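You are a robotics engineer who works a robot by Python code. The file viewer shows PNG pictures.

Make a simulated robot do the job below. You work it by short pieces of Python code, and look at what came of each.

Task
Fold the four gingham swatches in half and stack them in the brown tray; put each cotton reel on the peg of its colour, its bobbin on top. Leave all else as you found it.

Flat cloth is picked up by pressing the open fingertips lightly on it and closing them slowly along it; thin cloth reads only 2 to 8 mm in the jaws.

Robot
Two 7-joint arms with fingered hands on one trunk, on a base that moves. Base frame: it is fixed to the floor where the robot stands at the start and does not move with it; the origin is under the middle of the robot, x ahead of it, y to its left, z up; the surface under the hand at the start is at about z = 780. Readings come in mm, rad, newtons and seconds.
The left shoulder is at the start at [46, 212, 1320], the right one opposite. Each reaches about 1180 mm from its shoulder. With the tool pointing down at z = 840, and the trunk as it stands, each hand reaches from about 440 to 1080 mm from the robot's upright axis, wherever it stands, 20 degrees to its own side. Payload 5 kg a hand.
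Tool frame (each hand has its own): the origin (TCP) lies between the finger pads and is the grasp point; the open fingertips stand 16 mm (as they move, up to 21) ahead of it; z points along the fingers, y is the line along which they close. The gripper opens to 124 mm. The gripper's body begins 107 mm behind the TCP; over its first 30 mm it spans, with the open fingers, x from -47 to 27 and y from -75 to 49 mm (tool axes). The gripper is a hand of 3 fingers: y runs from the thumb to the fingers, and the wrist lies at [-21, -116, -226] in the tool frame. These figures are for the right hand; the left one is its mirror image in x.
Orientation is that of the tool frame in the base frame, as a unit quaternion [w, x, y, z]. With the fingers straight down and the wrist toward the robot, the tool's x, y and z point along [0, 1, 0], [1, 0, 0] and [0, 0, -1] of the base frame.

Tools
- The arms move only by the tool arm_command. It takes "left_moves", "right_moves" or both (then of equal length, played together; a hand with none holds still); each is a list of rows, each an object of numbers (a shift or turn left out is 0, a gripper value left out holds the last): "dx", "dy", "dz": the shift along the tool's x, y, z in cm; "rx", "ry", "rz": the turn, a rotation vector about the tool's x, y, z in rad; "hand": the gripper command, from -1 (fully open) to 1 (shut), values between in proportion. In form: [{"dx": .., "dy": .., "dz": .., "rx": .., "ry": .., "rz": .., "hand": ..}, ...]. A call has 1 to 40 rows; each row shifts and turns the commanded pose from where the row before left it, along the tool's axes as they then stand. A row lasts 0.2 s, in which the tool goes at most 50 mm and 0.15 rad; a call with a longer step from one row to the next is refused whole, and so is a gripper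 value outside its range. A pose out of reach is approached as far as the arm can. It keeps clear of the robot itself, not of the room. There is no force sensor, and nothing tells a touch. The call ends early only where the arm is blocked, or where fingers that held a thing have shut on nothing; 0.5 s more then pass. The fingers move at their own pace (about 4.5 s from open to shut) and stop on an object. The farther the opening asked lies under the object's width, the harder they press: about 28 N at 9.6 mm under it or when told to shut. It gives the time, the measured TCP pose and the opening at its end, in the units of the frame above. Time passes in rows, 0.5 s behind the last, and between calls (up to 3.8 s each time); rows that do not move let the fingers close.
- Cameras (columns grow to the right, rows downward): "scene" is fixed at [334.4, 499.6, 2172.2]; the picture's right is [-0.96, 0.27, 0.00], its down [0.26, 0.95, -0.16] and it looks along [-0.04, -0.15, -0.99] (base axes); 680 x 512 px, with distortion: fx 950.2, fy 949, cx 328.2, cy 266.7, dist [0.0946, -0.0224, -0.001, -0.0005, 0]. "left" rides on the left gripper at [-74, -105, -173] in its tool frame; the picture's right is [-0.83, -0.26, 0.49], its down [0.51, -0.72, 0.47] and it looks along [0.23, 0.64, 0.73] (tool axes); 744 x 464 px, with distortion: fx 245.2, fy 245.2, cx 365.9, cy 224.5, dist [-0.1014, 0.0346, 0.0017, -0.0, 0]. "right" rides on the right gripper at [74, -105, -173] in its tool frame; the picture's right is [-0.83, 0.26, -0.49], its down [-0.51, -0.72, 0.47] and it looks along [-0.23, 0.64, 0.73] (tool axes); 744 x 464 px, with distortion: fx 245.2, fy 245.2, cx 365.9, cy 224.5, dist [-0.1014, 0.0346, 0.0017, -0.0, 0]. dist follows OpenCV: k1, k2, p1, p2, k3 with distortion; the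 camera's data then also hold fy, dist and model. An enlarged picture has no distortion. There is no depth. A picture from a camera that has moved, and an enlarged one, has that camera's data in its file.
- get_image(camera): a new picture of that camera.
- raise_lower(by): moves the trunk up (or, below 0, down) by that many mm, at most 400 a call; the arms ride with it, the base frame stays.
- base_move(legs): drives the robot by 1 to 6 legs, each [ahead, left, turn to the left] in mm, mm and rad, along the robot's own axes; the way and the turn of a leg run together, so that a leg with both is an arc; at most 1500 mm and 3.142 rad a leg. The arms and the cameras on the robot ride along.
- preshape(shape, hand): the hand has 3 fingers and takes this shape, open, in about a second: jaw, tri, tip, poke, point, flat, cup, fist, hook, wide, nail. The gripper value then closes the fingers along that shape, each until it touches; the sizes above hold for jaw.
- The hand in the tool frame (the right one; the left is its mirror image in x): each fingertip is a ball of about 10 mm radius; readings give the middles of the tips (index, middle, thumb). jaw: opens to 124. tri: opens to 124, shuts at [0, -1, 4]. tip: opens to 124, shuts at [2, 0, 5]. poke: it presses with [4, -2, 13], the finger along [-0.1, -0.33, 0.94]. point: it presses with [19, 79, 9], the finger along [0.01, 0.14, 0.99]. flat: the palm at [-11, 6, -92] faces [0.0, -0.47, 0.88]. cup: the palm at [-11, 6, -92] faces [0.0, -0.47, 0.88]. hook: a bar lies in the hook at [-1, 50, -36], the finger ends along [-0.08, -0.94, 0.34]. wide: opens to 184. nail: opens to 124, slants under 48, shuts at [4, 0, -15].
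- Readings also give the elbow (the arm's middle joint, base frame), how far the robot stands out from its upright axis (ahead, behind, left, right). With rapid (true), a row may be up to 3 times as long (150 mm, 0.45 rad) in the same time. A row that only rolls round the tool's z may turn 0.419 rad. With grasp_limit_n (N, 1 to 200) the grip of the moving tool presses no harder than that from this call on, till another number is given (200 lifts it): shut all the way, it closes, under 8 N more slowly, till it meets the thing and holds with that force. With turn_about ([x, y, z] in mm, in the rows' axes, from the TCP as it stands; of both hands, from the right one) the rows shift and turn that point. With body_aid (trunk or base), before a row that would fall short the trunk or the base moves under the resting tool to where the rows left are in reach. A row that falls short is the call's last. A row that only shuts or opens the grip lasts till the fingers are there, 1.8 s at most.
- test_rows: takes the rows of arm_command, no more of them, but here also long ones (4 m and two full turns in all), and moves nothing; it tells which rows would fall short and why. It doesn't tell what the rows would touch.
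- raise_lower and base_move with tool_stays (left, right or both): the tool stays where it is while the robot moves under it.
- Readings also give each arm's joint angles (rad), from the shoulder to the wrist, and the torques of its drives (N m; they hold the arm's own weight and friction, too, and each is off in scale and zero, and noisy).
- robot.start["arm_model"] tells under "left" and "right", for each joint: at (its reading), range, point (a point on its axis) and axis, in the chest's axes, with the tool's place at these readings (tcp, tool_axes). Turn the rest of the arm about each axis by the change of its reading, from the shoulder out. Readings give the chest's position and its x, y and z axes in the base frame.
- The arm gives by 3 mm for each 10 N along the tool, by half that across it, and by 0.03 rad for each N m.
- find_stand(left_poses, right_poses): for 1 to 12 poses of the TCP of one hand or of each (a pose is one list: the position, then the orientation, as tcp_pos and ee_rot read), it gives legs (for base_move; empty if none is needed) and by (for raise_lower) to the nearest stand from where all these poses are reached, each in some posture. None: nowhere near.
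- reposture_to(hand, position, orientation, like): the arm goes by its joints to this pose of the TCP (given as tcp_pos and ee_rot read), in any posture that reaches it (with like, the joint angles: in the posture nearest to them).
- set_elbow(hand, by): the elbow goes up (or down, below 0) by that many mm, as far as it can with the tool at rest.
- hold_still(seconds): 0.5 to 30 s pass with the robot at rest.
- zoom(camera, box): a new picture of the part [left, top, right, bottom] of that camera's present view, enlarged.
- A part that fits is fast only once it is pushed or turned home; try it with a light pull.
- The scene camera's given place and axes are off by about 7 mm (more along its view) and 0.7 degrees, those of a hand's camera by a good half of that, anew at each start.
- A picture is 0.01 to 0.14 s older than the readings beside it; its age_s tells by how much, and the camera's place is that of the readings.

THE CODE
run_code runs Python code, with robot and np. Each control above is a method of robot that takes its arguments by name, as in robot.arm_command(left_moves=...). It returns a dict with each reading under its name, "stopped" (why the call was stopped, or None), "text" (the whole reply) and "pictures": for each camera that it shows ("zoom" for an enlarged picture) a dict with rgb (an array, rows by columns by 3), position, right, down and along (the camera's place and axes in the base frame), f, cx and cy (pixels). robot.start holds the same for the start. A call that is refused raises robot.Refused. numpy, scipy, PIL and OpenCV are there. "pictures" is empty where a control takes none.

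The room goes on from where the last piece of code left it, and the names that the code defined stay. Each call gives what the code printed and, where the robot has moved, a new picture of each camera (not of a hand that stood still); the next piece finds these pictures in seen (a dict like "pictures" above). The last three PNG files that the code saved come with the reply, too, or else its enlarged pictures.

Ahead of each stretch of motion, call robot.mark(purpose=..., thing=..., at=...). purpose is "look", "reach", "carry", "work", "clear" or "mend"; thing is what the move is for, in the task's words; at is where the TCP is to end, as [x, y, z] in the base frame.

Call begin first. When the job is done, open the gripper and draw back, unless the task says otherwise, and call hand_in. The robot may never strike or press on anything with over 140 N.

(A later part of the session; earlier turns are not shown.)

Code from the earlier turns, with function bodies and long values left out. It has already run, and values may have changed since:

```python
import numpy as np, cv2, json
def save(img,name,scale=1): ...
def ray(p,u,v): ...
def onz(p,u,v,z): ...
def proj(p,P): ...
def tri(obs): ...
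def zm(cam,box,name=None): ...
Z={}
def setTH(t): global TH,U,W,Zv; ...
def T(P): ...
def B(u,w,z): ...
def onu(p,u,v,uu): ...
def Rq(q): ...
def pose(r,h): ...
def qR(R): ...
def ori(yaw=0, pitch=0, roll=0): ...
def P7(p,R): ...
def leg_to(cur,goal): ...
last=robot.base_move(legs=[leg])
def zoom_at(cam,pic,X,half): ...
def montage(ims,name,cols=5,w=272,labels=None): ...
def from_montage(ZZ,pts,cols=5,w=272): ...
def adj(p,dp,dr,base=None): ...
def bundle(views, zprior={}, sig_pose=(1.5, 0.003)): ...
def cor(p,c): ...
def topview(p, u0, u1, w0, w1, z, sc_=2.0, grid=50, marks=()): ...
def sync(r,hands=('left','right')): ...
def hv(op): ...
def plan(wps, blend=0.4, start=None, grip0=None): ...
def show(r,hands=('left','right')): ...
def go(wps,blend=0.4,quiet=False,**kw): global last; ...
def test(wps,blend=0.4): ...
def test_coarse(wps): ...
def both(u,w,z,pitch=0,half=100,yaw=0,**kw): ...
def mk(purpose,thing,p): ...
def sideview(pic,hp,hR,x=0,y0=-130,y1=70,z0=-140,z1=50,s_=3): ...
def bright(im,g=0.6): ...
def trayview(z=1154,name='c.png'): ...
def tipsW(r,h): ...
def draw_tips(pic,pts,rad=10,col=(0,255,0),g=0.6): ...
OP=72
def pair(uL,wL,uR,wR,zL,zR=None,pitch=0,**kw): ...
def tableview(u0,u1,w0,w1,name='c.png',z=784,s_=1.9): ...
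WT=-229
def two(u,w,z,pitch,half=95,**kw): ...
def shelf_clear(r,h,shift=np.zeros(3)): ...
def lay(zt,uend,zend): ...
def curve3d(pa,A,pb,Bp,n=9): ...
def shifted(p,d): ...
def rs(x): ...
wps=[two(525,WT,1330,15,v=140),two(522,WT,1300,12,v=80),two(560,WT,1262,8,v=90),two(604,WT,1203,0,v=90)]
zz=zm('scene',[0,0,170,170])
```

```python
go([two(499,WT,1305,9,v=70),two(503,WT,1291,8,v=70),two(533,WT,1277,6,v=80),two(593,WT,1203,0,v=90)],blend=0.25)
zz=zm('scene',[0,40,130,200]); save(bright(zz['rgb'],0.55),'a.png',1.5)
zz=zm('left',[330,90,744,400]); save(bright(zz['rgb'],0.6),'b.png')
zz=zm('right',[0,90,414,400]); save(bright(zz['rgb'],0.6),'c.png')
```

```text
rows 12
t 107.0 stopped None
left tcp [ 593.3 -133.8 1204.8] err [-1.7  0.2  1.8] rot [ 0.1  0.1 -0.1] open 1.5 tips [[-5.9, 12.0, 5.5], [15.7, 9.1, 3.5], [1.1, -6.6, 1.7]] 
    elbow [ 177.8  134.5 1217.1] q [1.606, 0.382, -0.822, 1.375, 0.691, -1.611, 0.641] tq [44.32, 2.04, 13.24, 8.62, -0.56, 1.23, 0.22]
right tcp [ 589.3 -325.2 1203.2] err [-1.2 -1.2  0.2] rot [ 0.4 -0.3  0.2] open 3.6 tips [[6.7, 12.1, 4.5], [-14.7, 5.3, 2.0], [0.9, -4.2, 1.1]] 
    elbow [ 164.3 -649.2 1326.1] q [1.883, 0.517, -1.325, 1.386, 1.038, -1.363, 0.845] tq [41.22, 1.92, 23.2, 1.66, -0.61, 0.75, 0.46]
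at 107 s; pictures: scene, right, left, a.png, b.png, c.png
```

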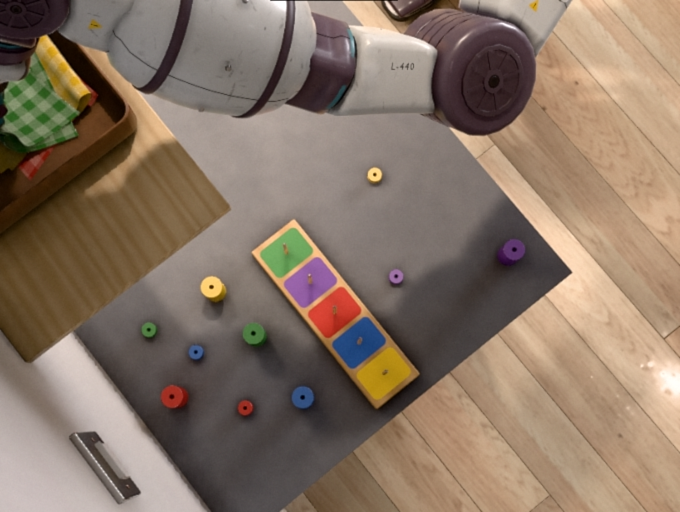

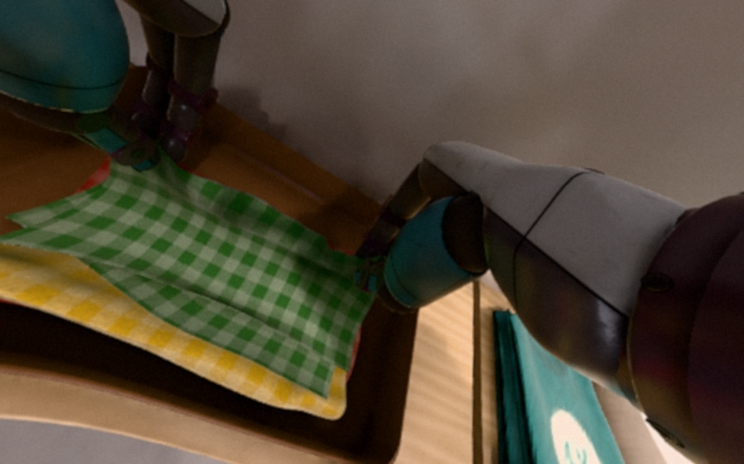

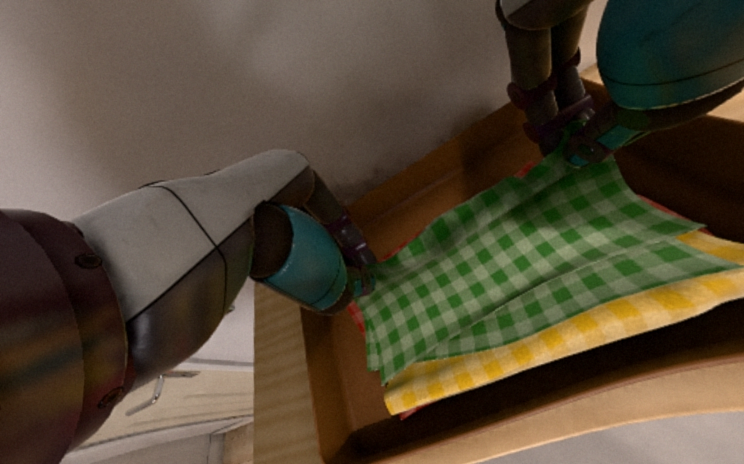

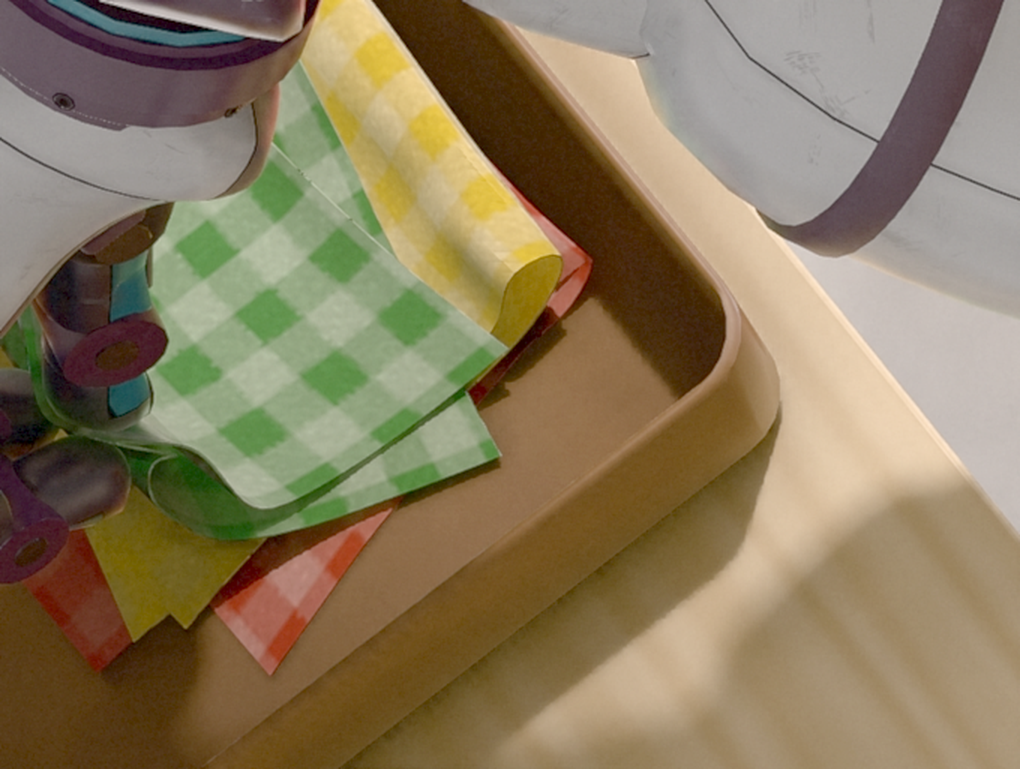

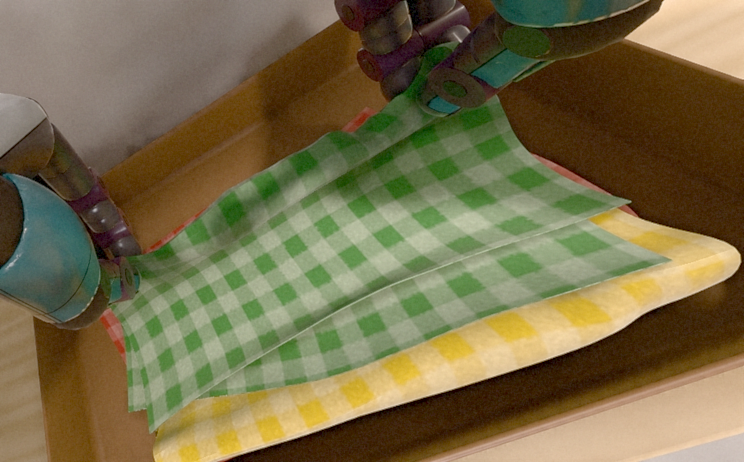

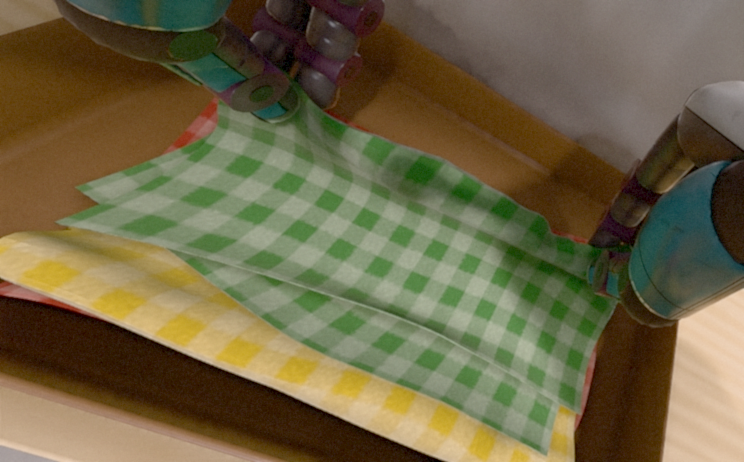

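```python
mk('clear','green gingham swatch',B(560,WT-95,1290))
go([two(601,WT,1196,0,t=0.3),two(610,WT,1196,0,t=0.9,gl=hv(34),gr=hv(34)),two(616,WT,1205,0,t=0.5),two(612,WT,1235,4,t=0.5),two(545,WT,1290,15,v=130,gl=hv(OP),gr=hv(OP))],blend=0.3)
zz=zm('scene',[0,0,150,200]); save(bright(zz['rgb'],0.6),'a.png',1.3)
zz=zm('left',[330,140,744,420]); save(bright(zz['rgb'],0.6),'b.png',1.3)
trayview(1168,'c.png')
```

```text
rows 16
t 111.2 stopped None
left tcp [ 545.1 -133.7 1291.9] err [-1.9  0.3  1.9] rot [ 0.  -0.2 -0. ] open 69.2 tips [[-8.9, 45.2, 4.8], [15.9, 45.8, 5.3], [-0.2, -46.7, 3.0]] 
    elbow [ 161.8  180.  1222.1] q [1.607, 0.483, -0.806, 1.689, 0.595, -1.614, 0.764] tq [41.04, 1.48, 14.35, 6.15, -0.75, 1.24, 0.18]
right tcp [ 541.1 -325.4 1290. ] err [-1.4 -1.4  0. ] rot [0.2 0.1 0.2] open 71.2 tips [[8.8, 46.6, 4.6], [-16.4, 44.8, 5.5], [-0.4, -47.4, 3.1]] 
    elbow [ 133.7 -700.1 1350. ] q [1.943, 0.639, -1.306, 1.691, 0.874, -1.372, 1.025] tq [37.33, 0.55, 25.07, 1.26, -0.87, 0.63, 0.41]
at 111 s; pictures: scene, right, left, a.png, b.png, c.png
```

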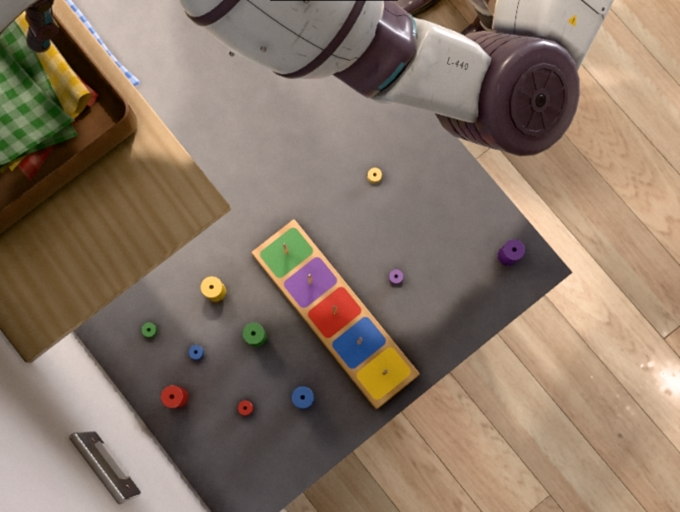

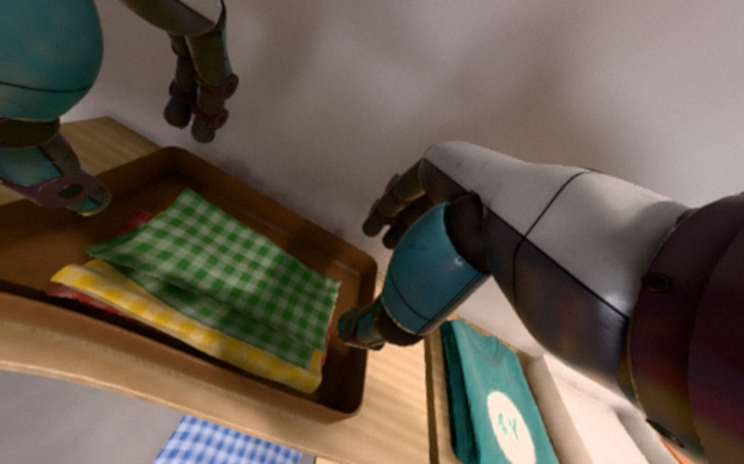

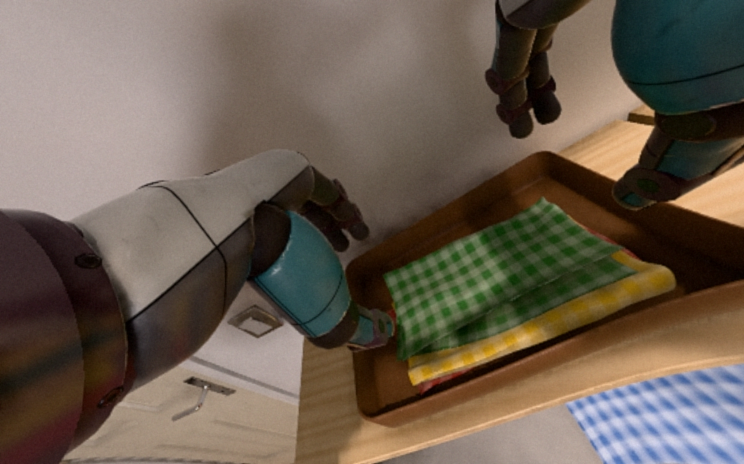

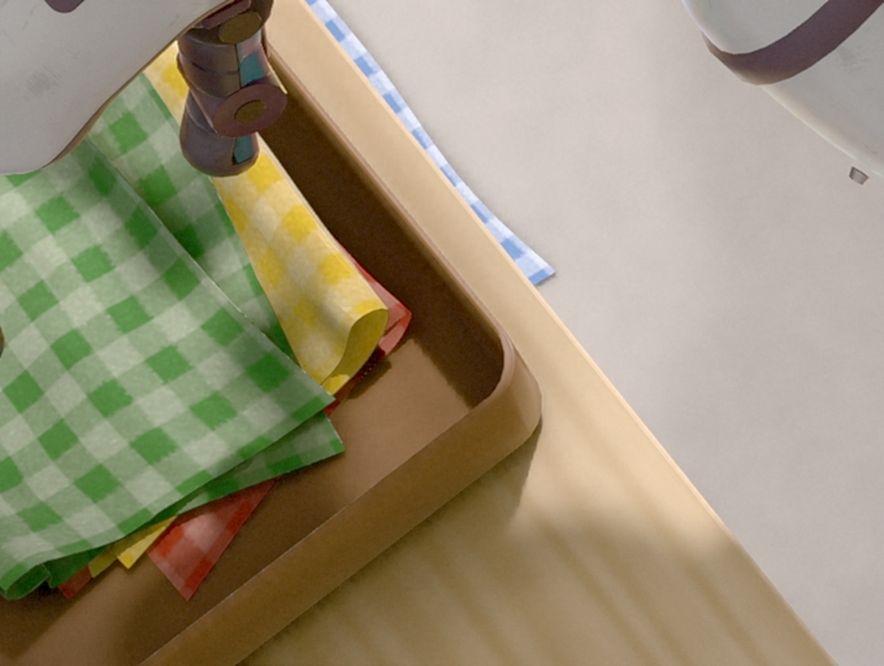

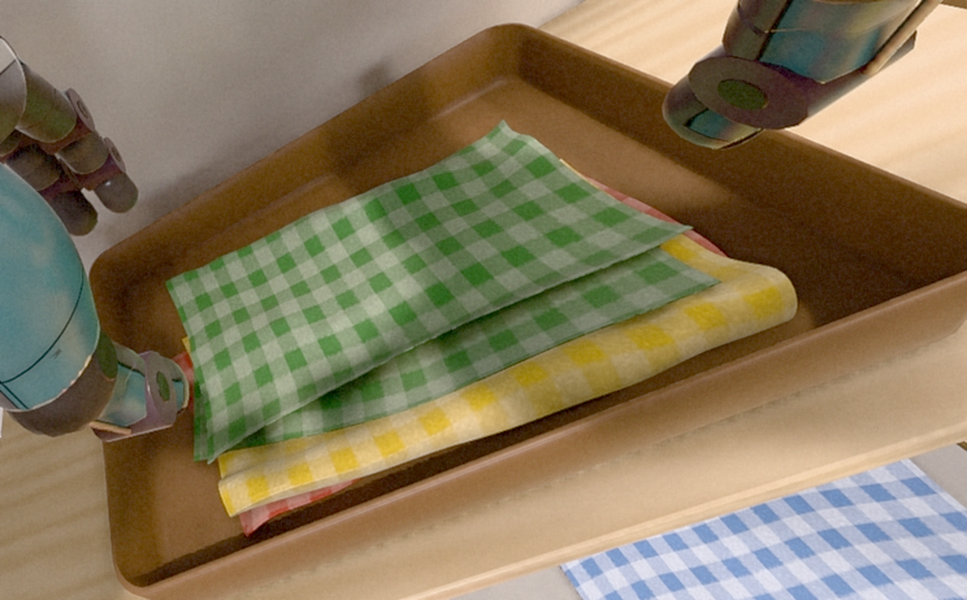

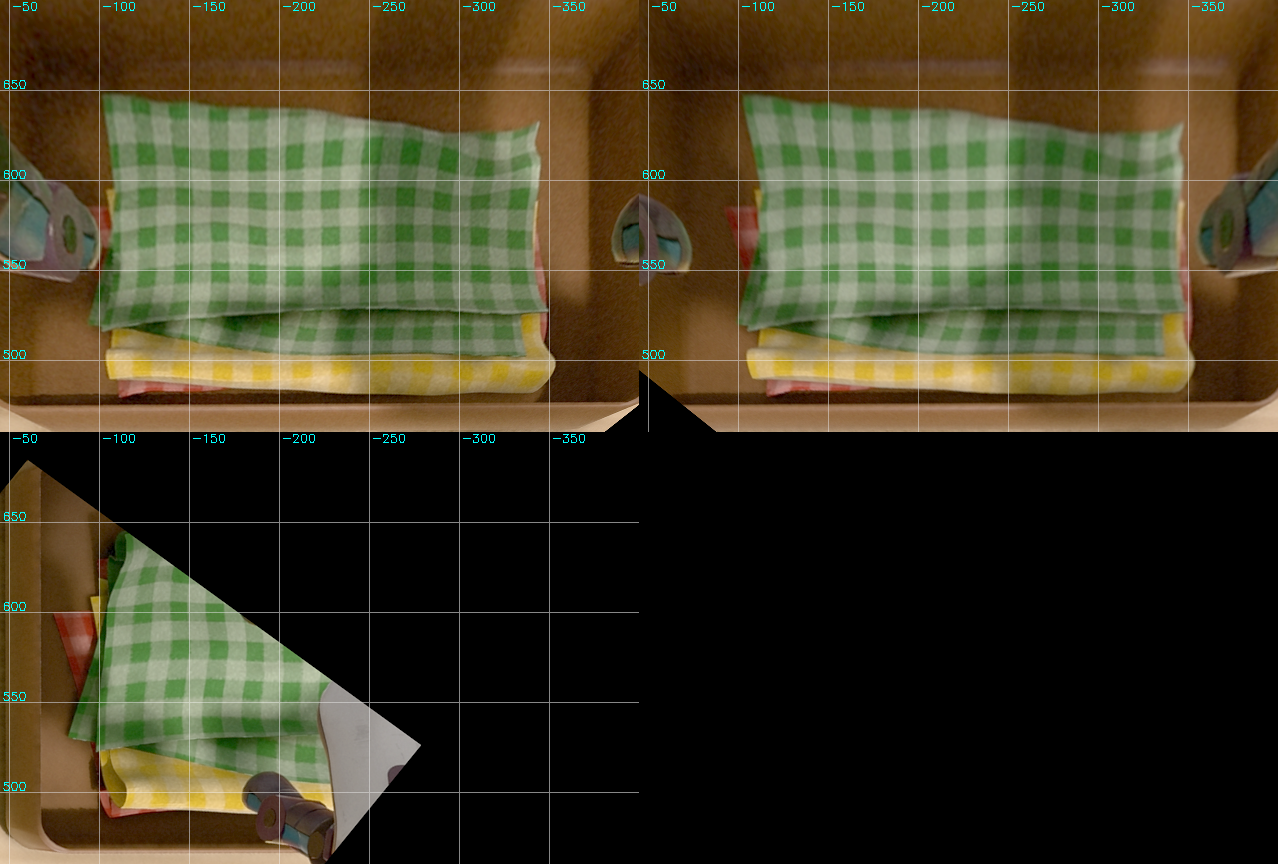

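```python
OP=78
mk('reach','blue gingham swatch',B(547,-470,795))
wps=[both(345,-280,1262,15,half=95,gl=hv(OP),gr=hv(OP)),both(325,-355,1010,5,half=95),pair(400,-280,392,-470,875),pair(480,-280,472,-470,816,v=150)]
test(wps+[pair(558,-280,548,-470,812),pair(558,-280,548,-470,793)],0.5)
go(wps,blend=0.5)
for h in ('left','right'): print(h,shelf_clear(last,h,np.array([78,0,-4])))
tableview(390,730,-550,-200)
```

```text
rows 23
every row is in reach
left fingertips at the last pose, as now bent (base frame): [[668.0, -20.0, 791.0], [659.0, 3.0, 791.0], [580.0, -49.0, 792.0]]
right fingertips at the last pose, as now bent (base frame): [[729.0, -181.0, 788.0], [739.0, -204.0, 788.0], [648.0, -227.0, 790.0]]
rows 21
t 115.9 stopped None
left tcp [ 478.7 -280.   818.2] err [-1.3 -0.   2.2] rot [-0.1 -0.2  0. ] open 75.2 tips [[-9.2, 48.6, 5.0], [16.3, 49.2, 5.4], [-0.4, -49.4, 2.7]] 
    elbow [ 118.1  110.8 1061. ] q [1.272, 0.347, -1.272, 1.485, 0.408, -1.271, 1.145] tq [37.96, -1.5, 14.42, 10.91, -0.87, 0.83, 0.15]
right tcp [ 470.8 -469.8  815.9] err [-1.2  0.2 -0.1] rot [0.1 0.1 0.2] open 76.6 tips [[9.1, 49.7, 5.5], [-15.4, 49.4, 5.4], [-0.2, -49.3, 2.9]] 
    elbow [  42.4 -775.8 1175.1] q [1.452, 0.843, -1.545, 1.625, 0.667, -0.902, 1.094] tq [33.29, 7.74, 23.14, 4.37, -0.57, 0.38, 0.52]
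left [ 82.6  87.8 101.1 119.7 141.5 165.3 190.4 216.3 242.7 269.5 296.6]
right [ 85.1  85.9 101.7 127.  157.4 190.4 224.9 260.1 295.2 330.7 366.7]
at 116 s; pictures: scene, right, left, c.png
```

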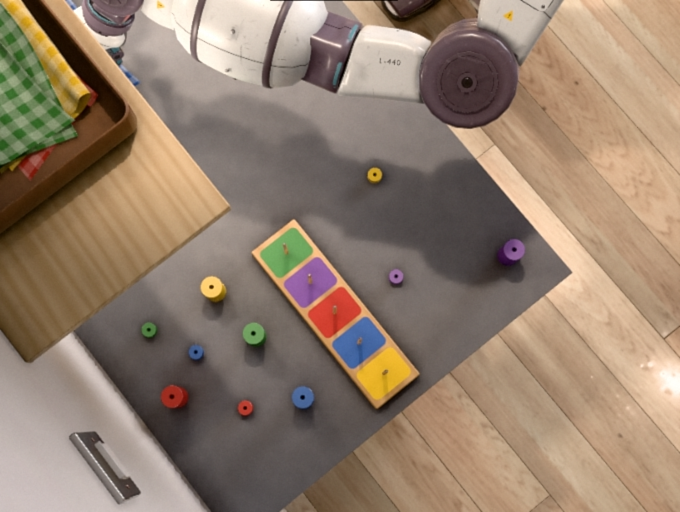

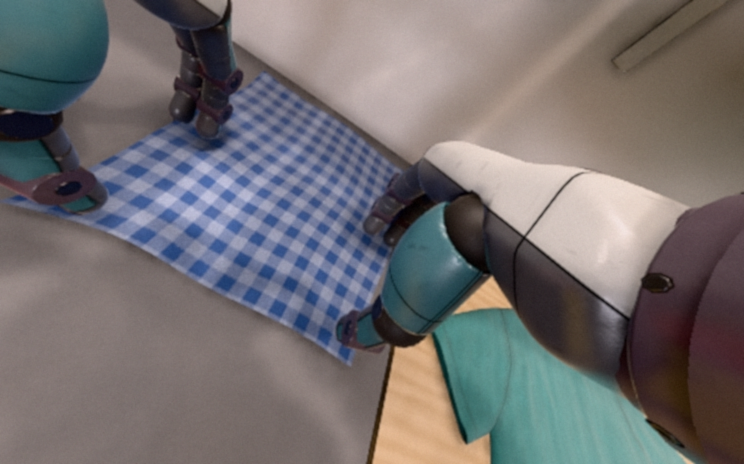

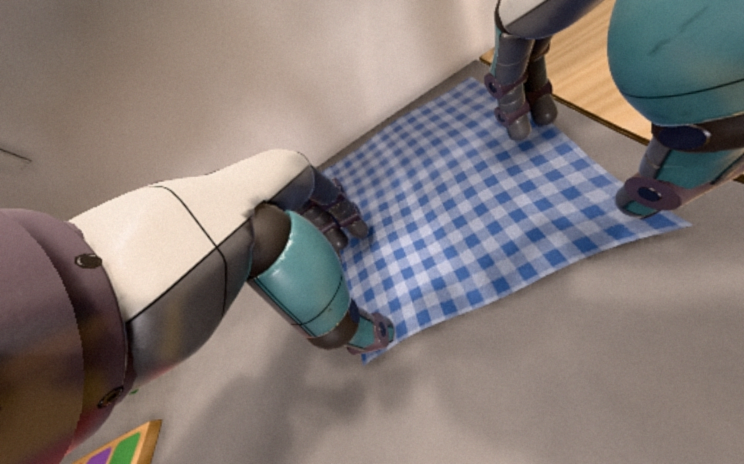

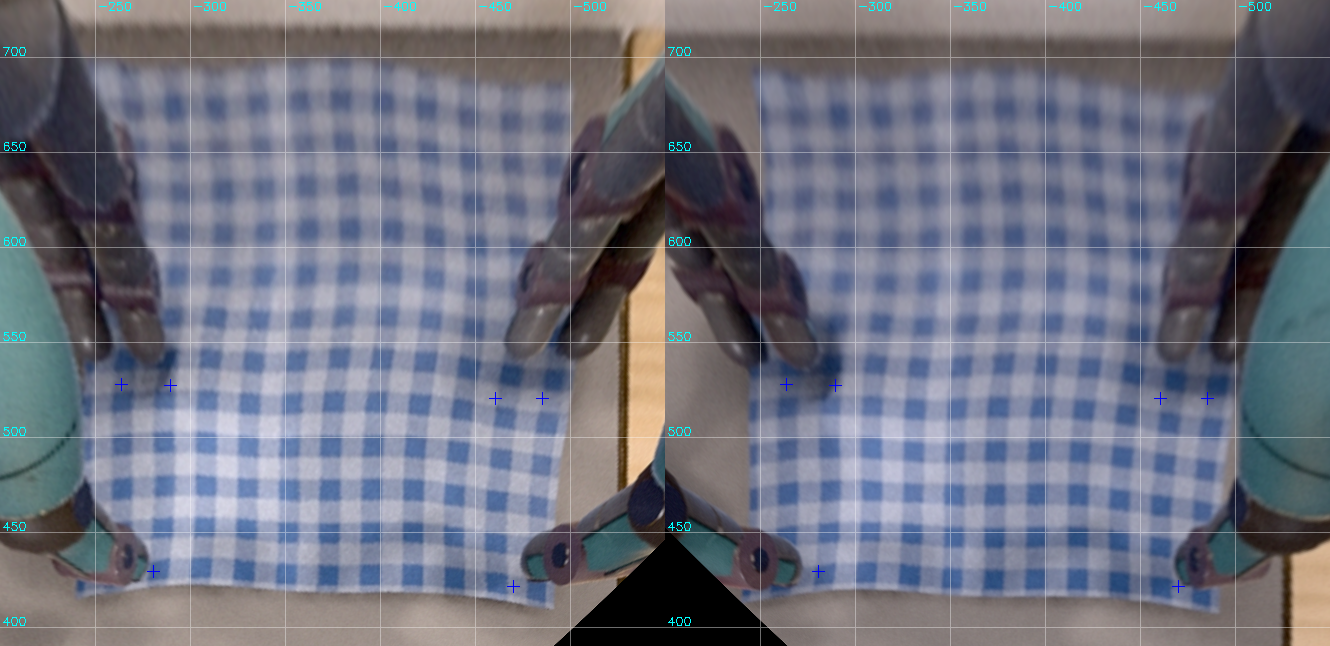

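```python
go([pair(558.5,-279,548,-469,810,v=130),pair(558.5,-279,548,-469,792,790.3,v=40)],blend=0.2)
```

```text
rows 7
t 117.9 stopped None
left tcp [ 557.1 -279.8  797.5] err [-1.4 -0.8  5.5] rot [-0.1 -0.6 -0.1] open 75.4 tips [[-9.2, 48.6, 5.0], [16.1, 49.0, 3.5], [-0.4, -49.4, 2.7]] 
    elbow [ 139.6   62.7 1074.1] q [1.321, 0.244, -1.264, 1.189, 0.45, -1.11, 1.04] tq [38.37, -2.83, 10.68, 8.82, -0.02, 0.42, 0.17]
right tcp [ 547.8 -469.1  792.8] err [-0.2 -0.1  2.5] rot [0.1 0.1 0.2] open 76.6 tips [[9.1, 49.7, 5.5], [-15.4, 49.4, 5.4], [-0.2, -49.3, 2.9]] 
    elbow [  84.9 -724.5 1162. ] q [1.47, 0.703, -1.545, 1.346, 0.759, -0.803, 0.962] tq [34.56, 5.35, 18.37, 3.81, -0.14, 0.18, 0.57]
at 118 s; pictures: scene, right, left
```

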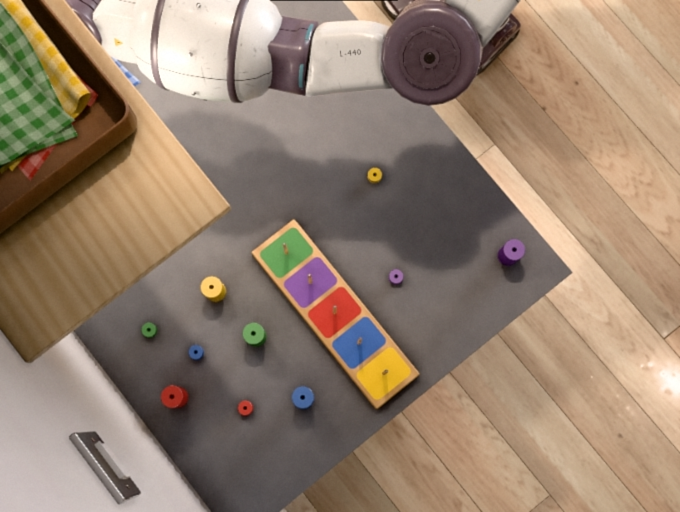

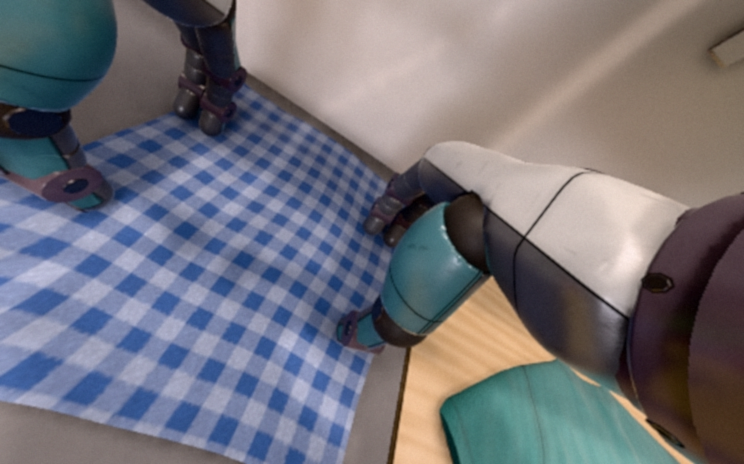

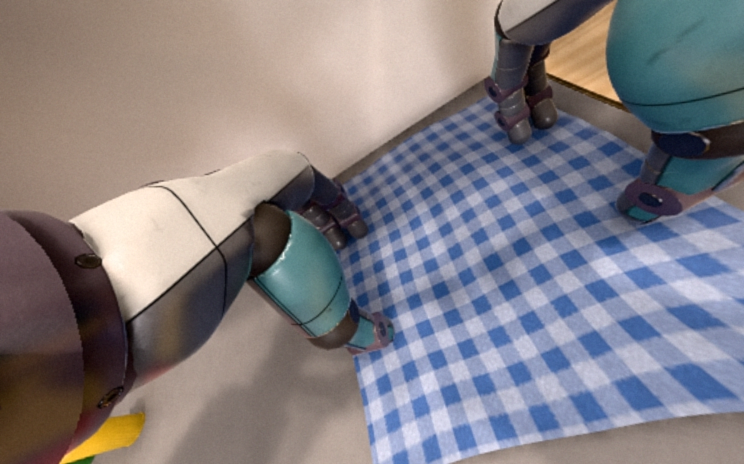

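```python
mk('work','blue gingham swatch',B(548,-469,792))
go([pair(558.5,-279,548,-469,791.7,789.3,t=0.2),pair(558.5,-279,548,-469,790.3,787.8,gl=1.0,gr=1.0,t=3.0,ramp=True),dict(t=0.2)],blend=0.02)
save(bright(zm('left',[490,100,660,220])['rgb'],0.7),'a.png'); save(bright(zm('right',[80,90,250,210])['rgb'],0.7),'b.png'); tableview(390,730,-550,-200)
```

```text
rows 17
t 124.6 stopped None
left tcp [ 556.6 -279.5  796.7] err [-1.9 -0.5  6.4] rot [-0.3 -0.4  0. ] open 10.1 tips [[-9.1, 13.5, 3.9], [14.9, 12.8, 3.7], [-2.0, -5.0, 1.3]] 
    elbow [ 138.6   63.3 1073. ] q [1.321, 0.244, -1.262, 1.187, 0.452, -1.107, 1.038] tq [37.23, -1.42, 10.74, 8.84, -0.44, 0.63, 0.13]
right tcp [ 547.4 -467.6  792.8] err [-0.6  1.4  5. ] rot [ 0.2 -0.4  0.3] open 5.5 tips [[8.1, 12.2, 3.5], [-15.2, 6.8, 2.0], [1.0, -4.4, 1.1]] 
    elbow [  83.4 -725.1 1159.8] q [1.466, 0.703, -1.541, 1.347, 0.752, -0.798, 0.967] tq [31.06, 8.08, 16.76, 2.63, -0.23, -0.41, 0.29]
at 125 s; pictures: scene, right, left, a.png, b.png, c.png
```

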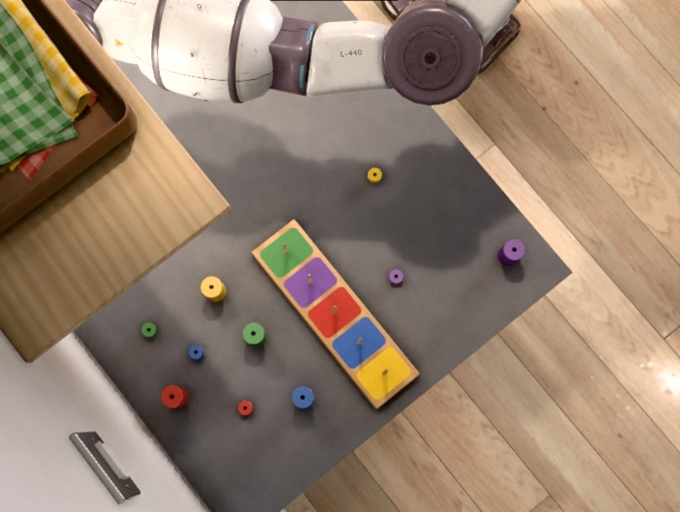

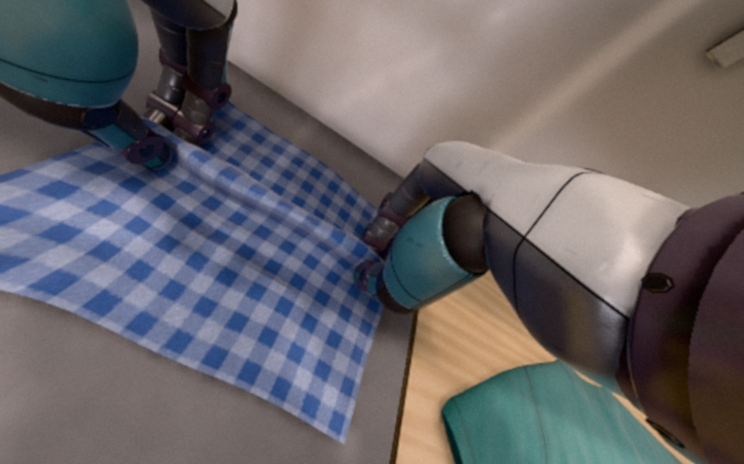

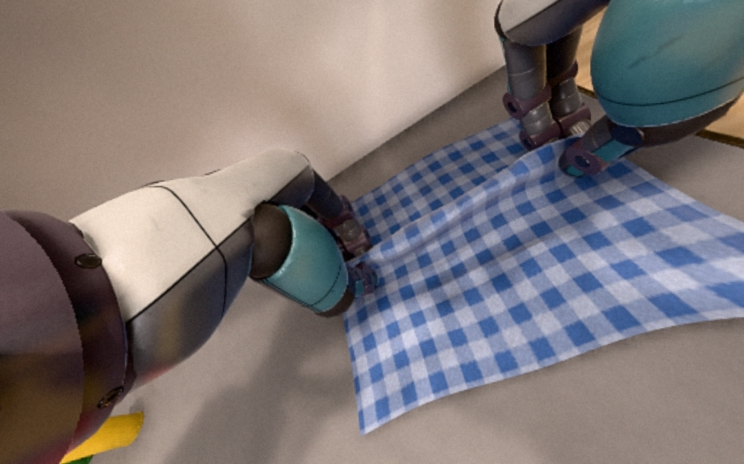

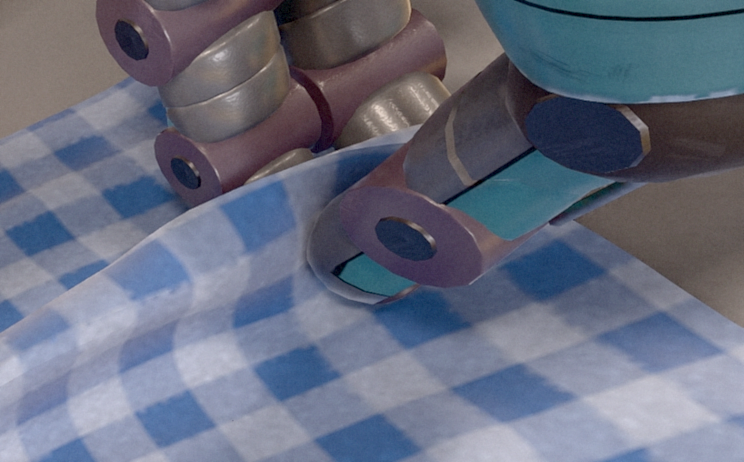

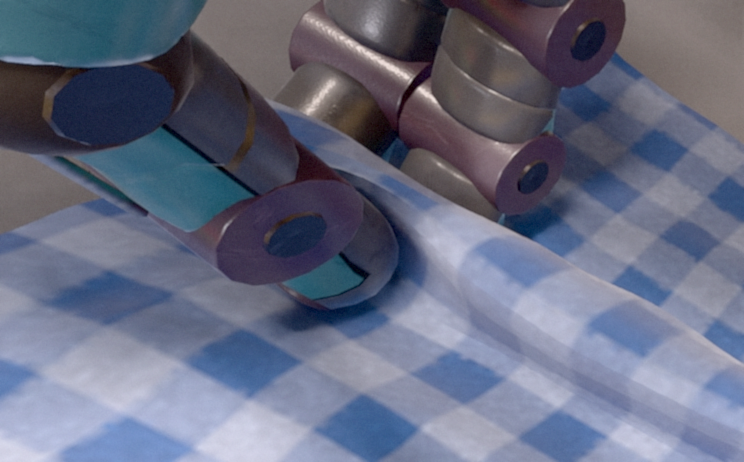

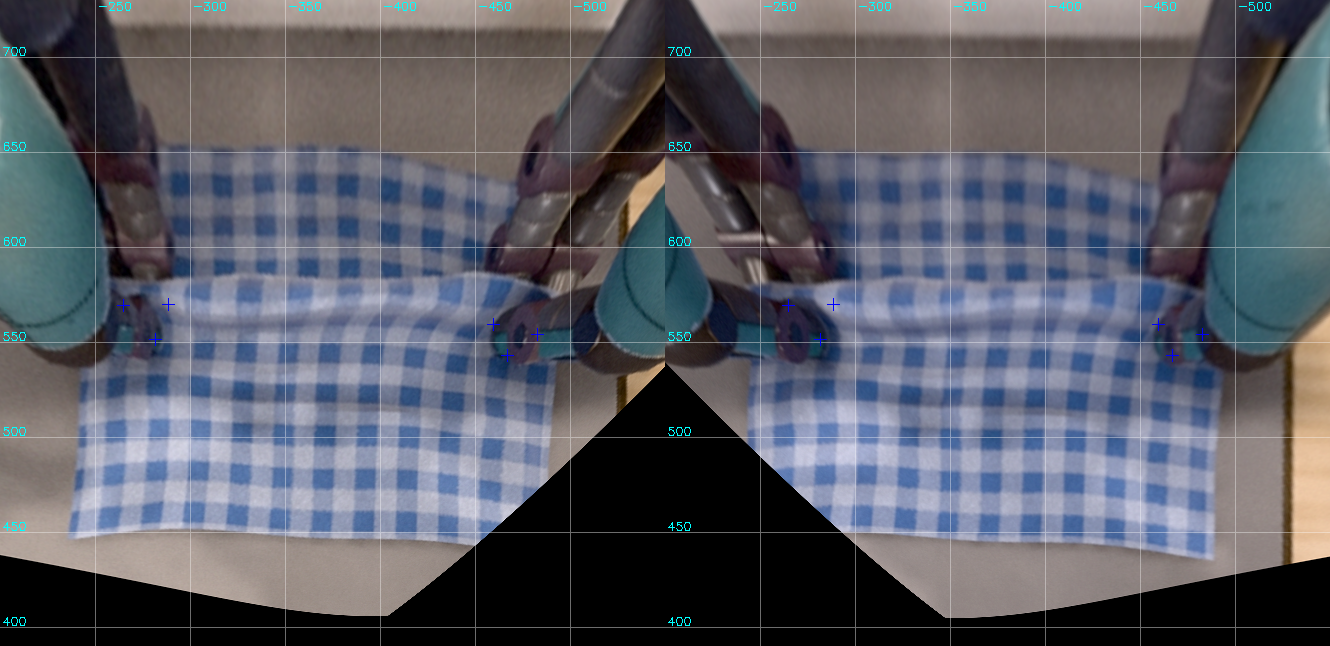

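```python
mk('work','blue gingham swatch',B(380,-450,960))
go([pair(556,-279,548,-469,817,814,3,v=60),pair(507,-275,501,-465,880,878,20,v=130),pair(384,-260,379,-450,958,958,20,v=150)],blend=0.35)
zm('right',[40,100,420,400],'a.png'); zm('left',[330,110,680,400],'b.png'); zm('scene',[60,0,220,120],'c.png');
```

```text
rows 12
t 127.5 stopped None
left tcp [ 382.9 -260.8  959.5] err [-1.1 -0.8  1.5] rot [-0.   0.  -0.3] open 4.8 tips [[-11.1, 11.8, 4.1], [14.7, 11.0, 3.4], [-1.4, -3.6, 1.3]] 
    elbow [  90.1  186.5 1067.9] q [1.253, 0.515, -1.283, 2.037, 0.073, -1.524, 1.318] tq [32.86, 2.41, 14.55, 8.88, -1.37, -0.03, 0.01]
right tcp [ 377.9 -450.1  958.3] err [-1.1 -0.1  0.3] rot [ 0.2 -0.1  0. ] open 2.7 tips [[10.1, 11.4, 3.9], [-16.1, 5.2, 2.6], [3.3, -3.7, 0.9]] 
    elbow [ -41.2 -843.8 1193.8] q [1.374, 1.068, -1.417, 2.162, 0.209, -1.103, 1.4] tq [25.95, 12.07, 21.64, 4.84, -1.24, -0.64, 0.36]
at 128 s; pictures: scene, right, left, a.png, b.png, c.png
```

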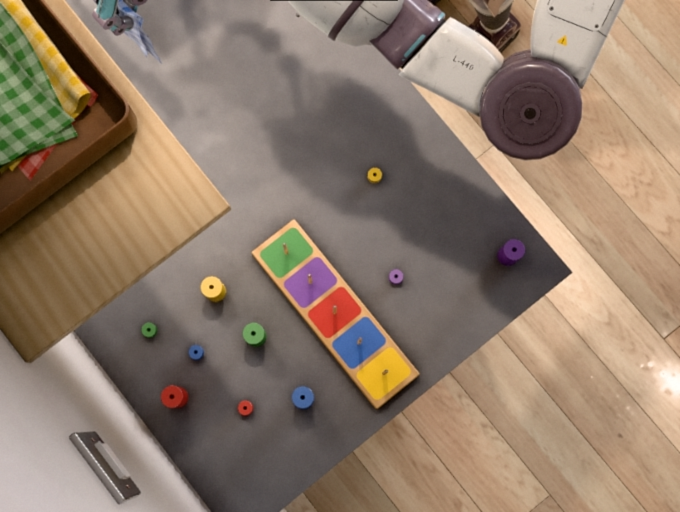

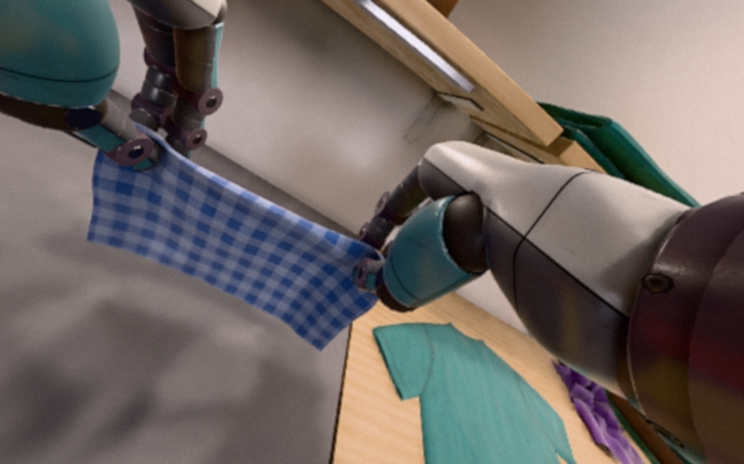

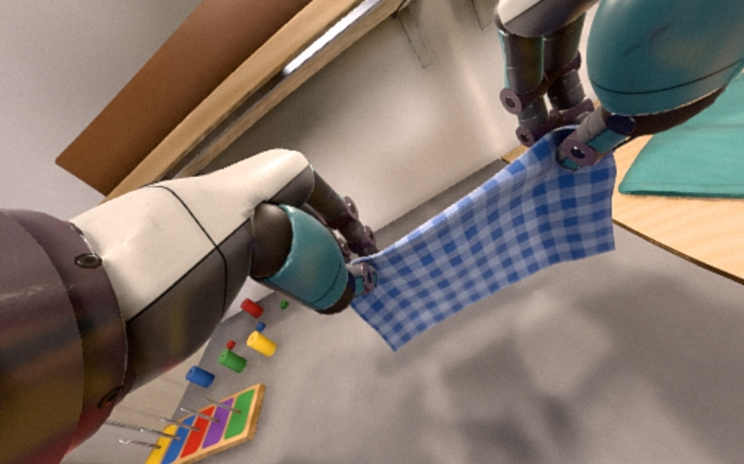

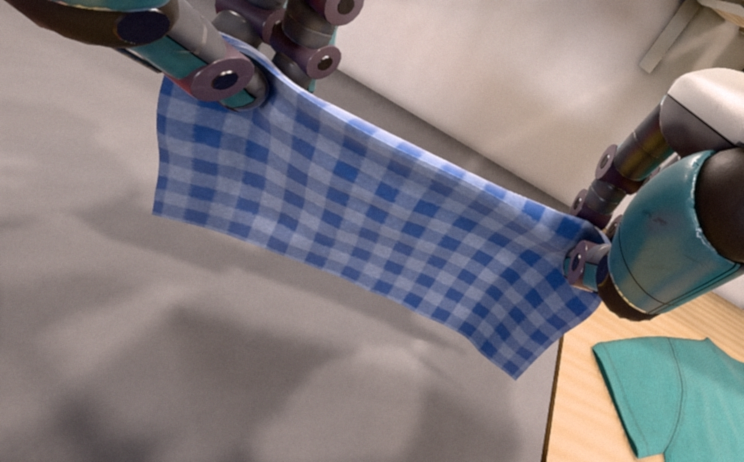

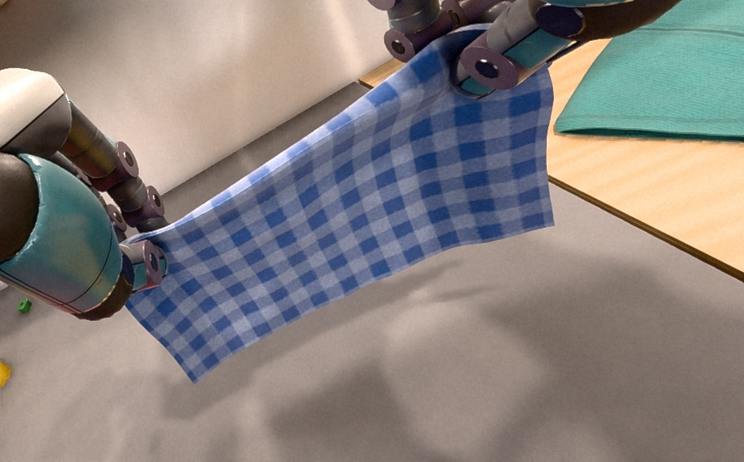

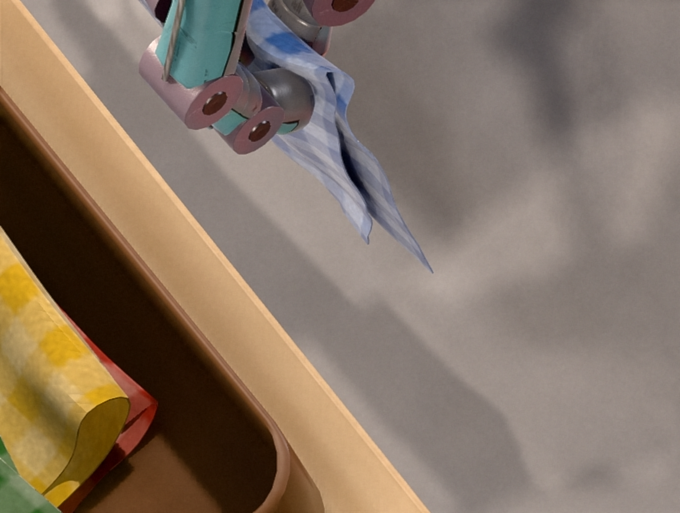

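```python
mk('carry','blue gingham swatch',B(540,WT-95,1208))
wps=[two(335,-300,1130,20),two(345,WT,1295,24),two(430,WT,1365,24),two(648,WT,1365,18,v=170),two(652,WT,1297,16,v=110),two(620,WT,1286,18,v=80),two(543,WT,1208,25,v=95)]
test(wps,0.35)
go(wps,blend=0.35)
zz=zm('scene',[0,70,110,190]); save(bright(zz['rgb'],0.55),'a.png',1.5)
zz=zm('left',[330,90,744,360]); save(bright(zz['rgb'],0.6),'b.png')
zz=zm('right',[0,90,414,360]); save(bright(zz['rgb'],0.6),'c.png')
```

```text
rows 31
every row is in reach
left fingertips at the last pose, as now bent (base frame): [[568.0, 93.0, 1210.0], [555.0, 116.0, 1212.0], [549.0, 95.0, 1207.0]]
right fingertips at the last pose, as now bent (base frame): [[633.0, -64.0, 1210.0], [637.0, -90.0, 1208.0], [621.0, -77.0, 1206.0]]
rows 31
t 134.6 stopped None
left tcp [ 543.5 -134.3 1210.2] err [-1.5 -0.3  2.2] rot [ 0.1 -0.3 -0.1] open 4.8 tips [[-11.1, 11.8, 4.1], [14.7, 11.0, 3.4], [-0.9, -4.3, 0.9]] 
    elbow [ 124.8  230.1 1186.1] q [1.511, 0.607, -0.965, 1.838, 0.422, -1.393, 0.955] tq [38.46, 4.15, 16.09, 5.4, -1.25, 0.64, 0.02]
right tcp [ 539.6 -324.5 1208.7] err [-0.9 -0.5  0.7] rot [ 0.2 -0.1  0.1] open 2.7 tips [[10.1, 11.4, 3.9], [-16.6, 3.5, 2.0], [3.3, -3.7, 0.9]] 
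    elbow [ 118.9 -718.8 1265.2] q [1.726, 0.684, -1.258, 1.841, 0.527, -1.297, 1.143] tq [37.02, 2.63, 26.31, 2.52, -1.27, 0.07, 0.4]
at 135 s; pictures: scene, right, left, a.png, b.png, c.png
```

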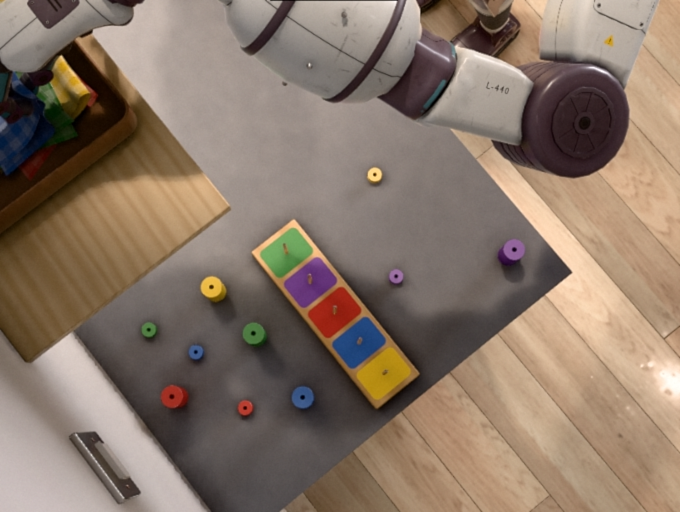

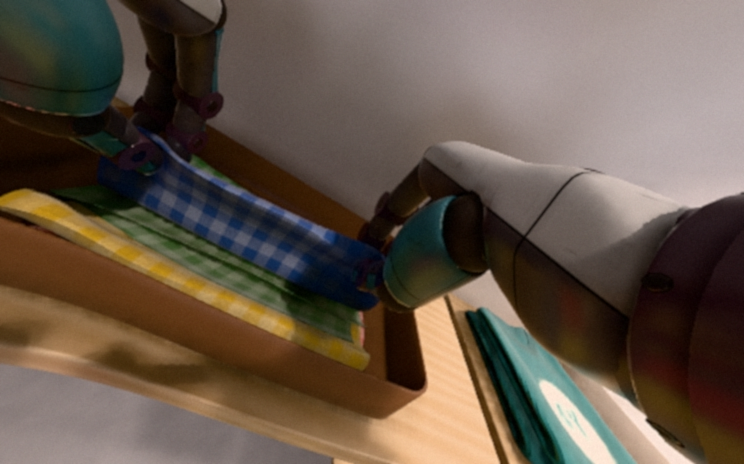

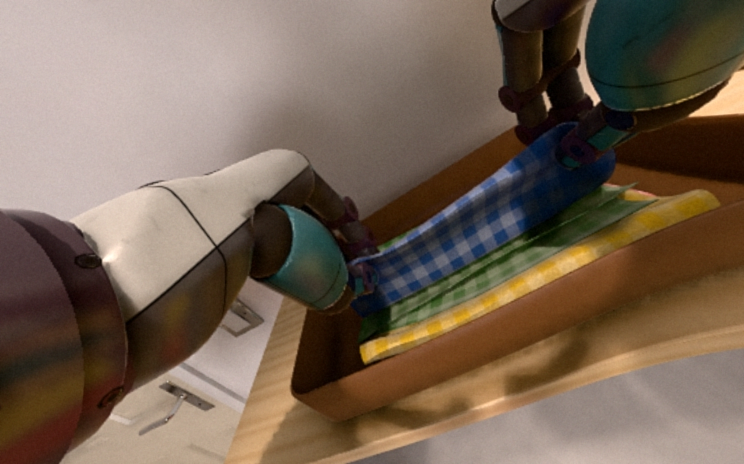

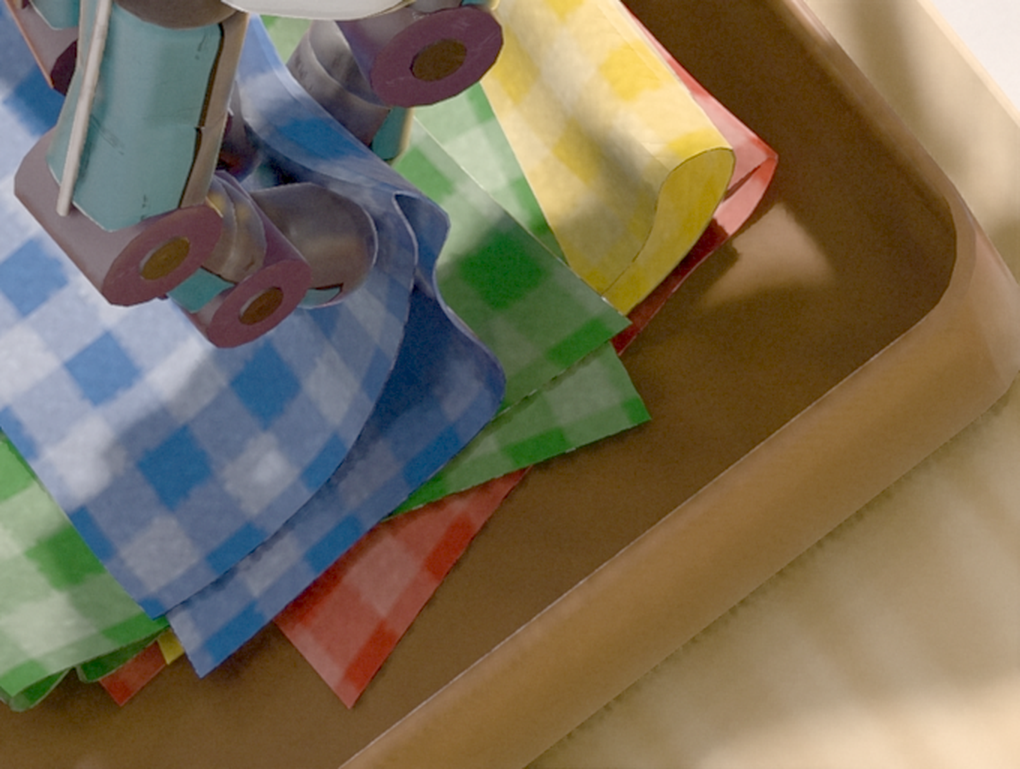

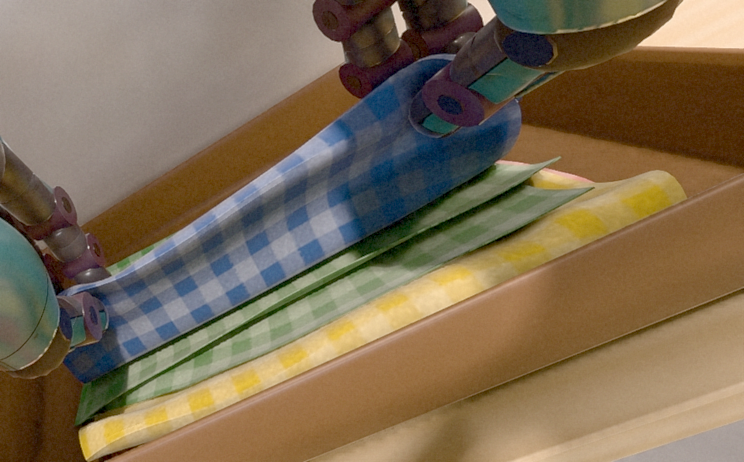

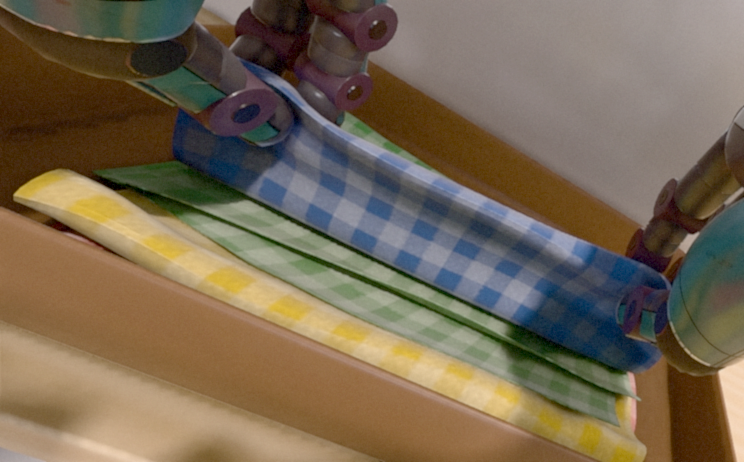

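```python
mk('clear','blue gingham swatch',B(520,WT-95,1295))
go([two(533,WT,1207,25,t=0.4),two(534,WT,1209,25,t=0.9,gl=hv(30),gr=hv(30)),two(530,WT,1220,25,t=0.6),two(522,WT,1240,22,t=0.5,gl=hv(40),gr=hv(40)),two(525,WT,1297,15,v=110,gl=hv(60),gr=hv(60))],blend=0.3)
zz=zm('scene',[0,0,150,200]); save(bright(zz['rgb'],0.6),'a.png',1.3)
zz=zm('left',[330,140,744,420]); save(bright(zz['rgb'],0.6),'b.png',1.3)
trayview(1176,'c.png')
```

```text
rows 16
t 138.3 stopped None
left tcp [ 524.8 -133.3 1299.2] err [-2.2  0.7  2.2] rot [ 0.   0.  -0.2] open 58.7 tips [[-9.3, 38.9, 5.1], [15.6, 39.8, 5.6], [0.3, -40.8, 3.4]] 
    elbow [ 155.2  206.9 1252. ] q [1.681, 0.55, -0.904, 1.744, 0.682, -1.604, 0.85] tq [40.08, 0.78, 14.58, 5.92, -0.92, 1.35, 0.27]
right tcp [ 521.8 -324.9 1297.7] err [-0.7 -0.9  0.7] rot [0.1 0.1 0.1] open 58.3 tips [[7.3, 38.3, 5.5], [-16.4, 39.2, 5.2], [-0.3, -40.7, 3.4]] 
    elbow [ 135.9 -700.1 1328. ] q [1.883, 0.637, -1.199, 1.742, 0.841, -1.457, 1.002] tq [37.38, 1.21, 22.88, 1.41, -0.89, 0.71, 0.53]
at 138 s; pictures: scene, right, left, a.png, b.png, c.png
```

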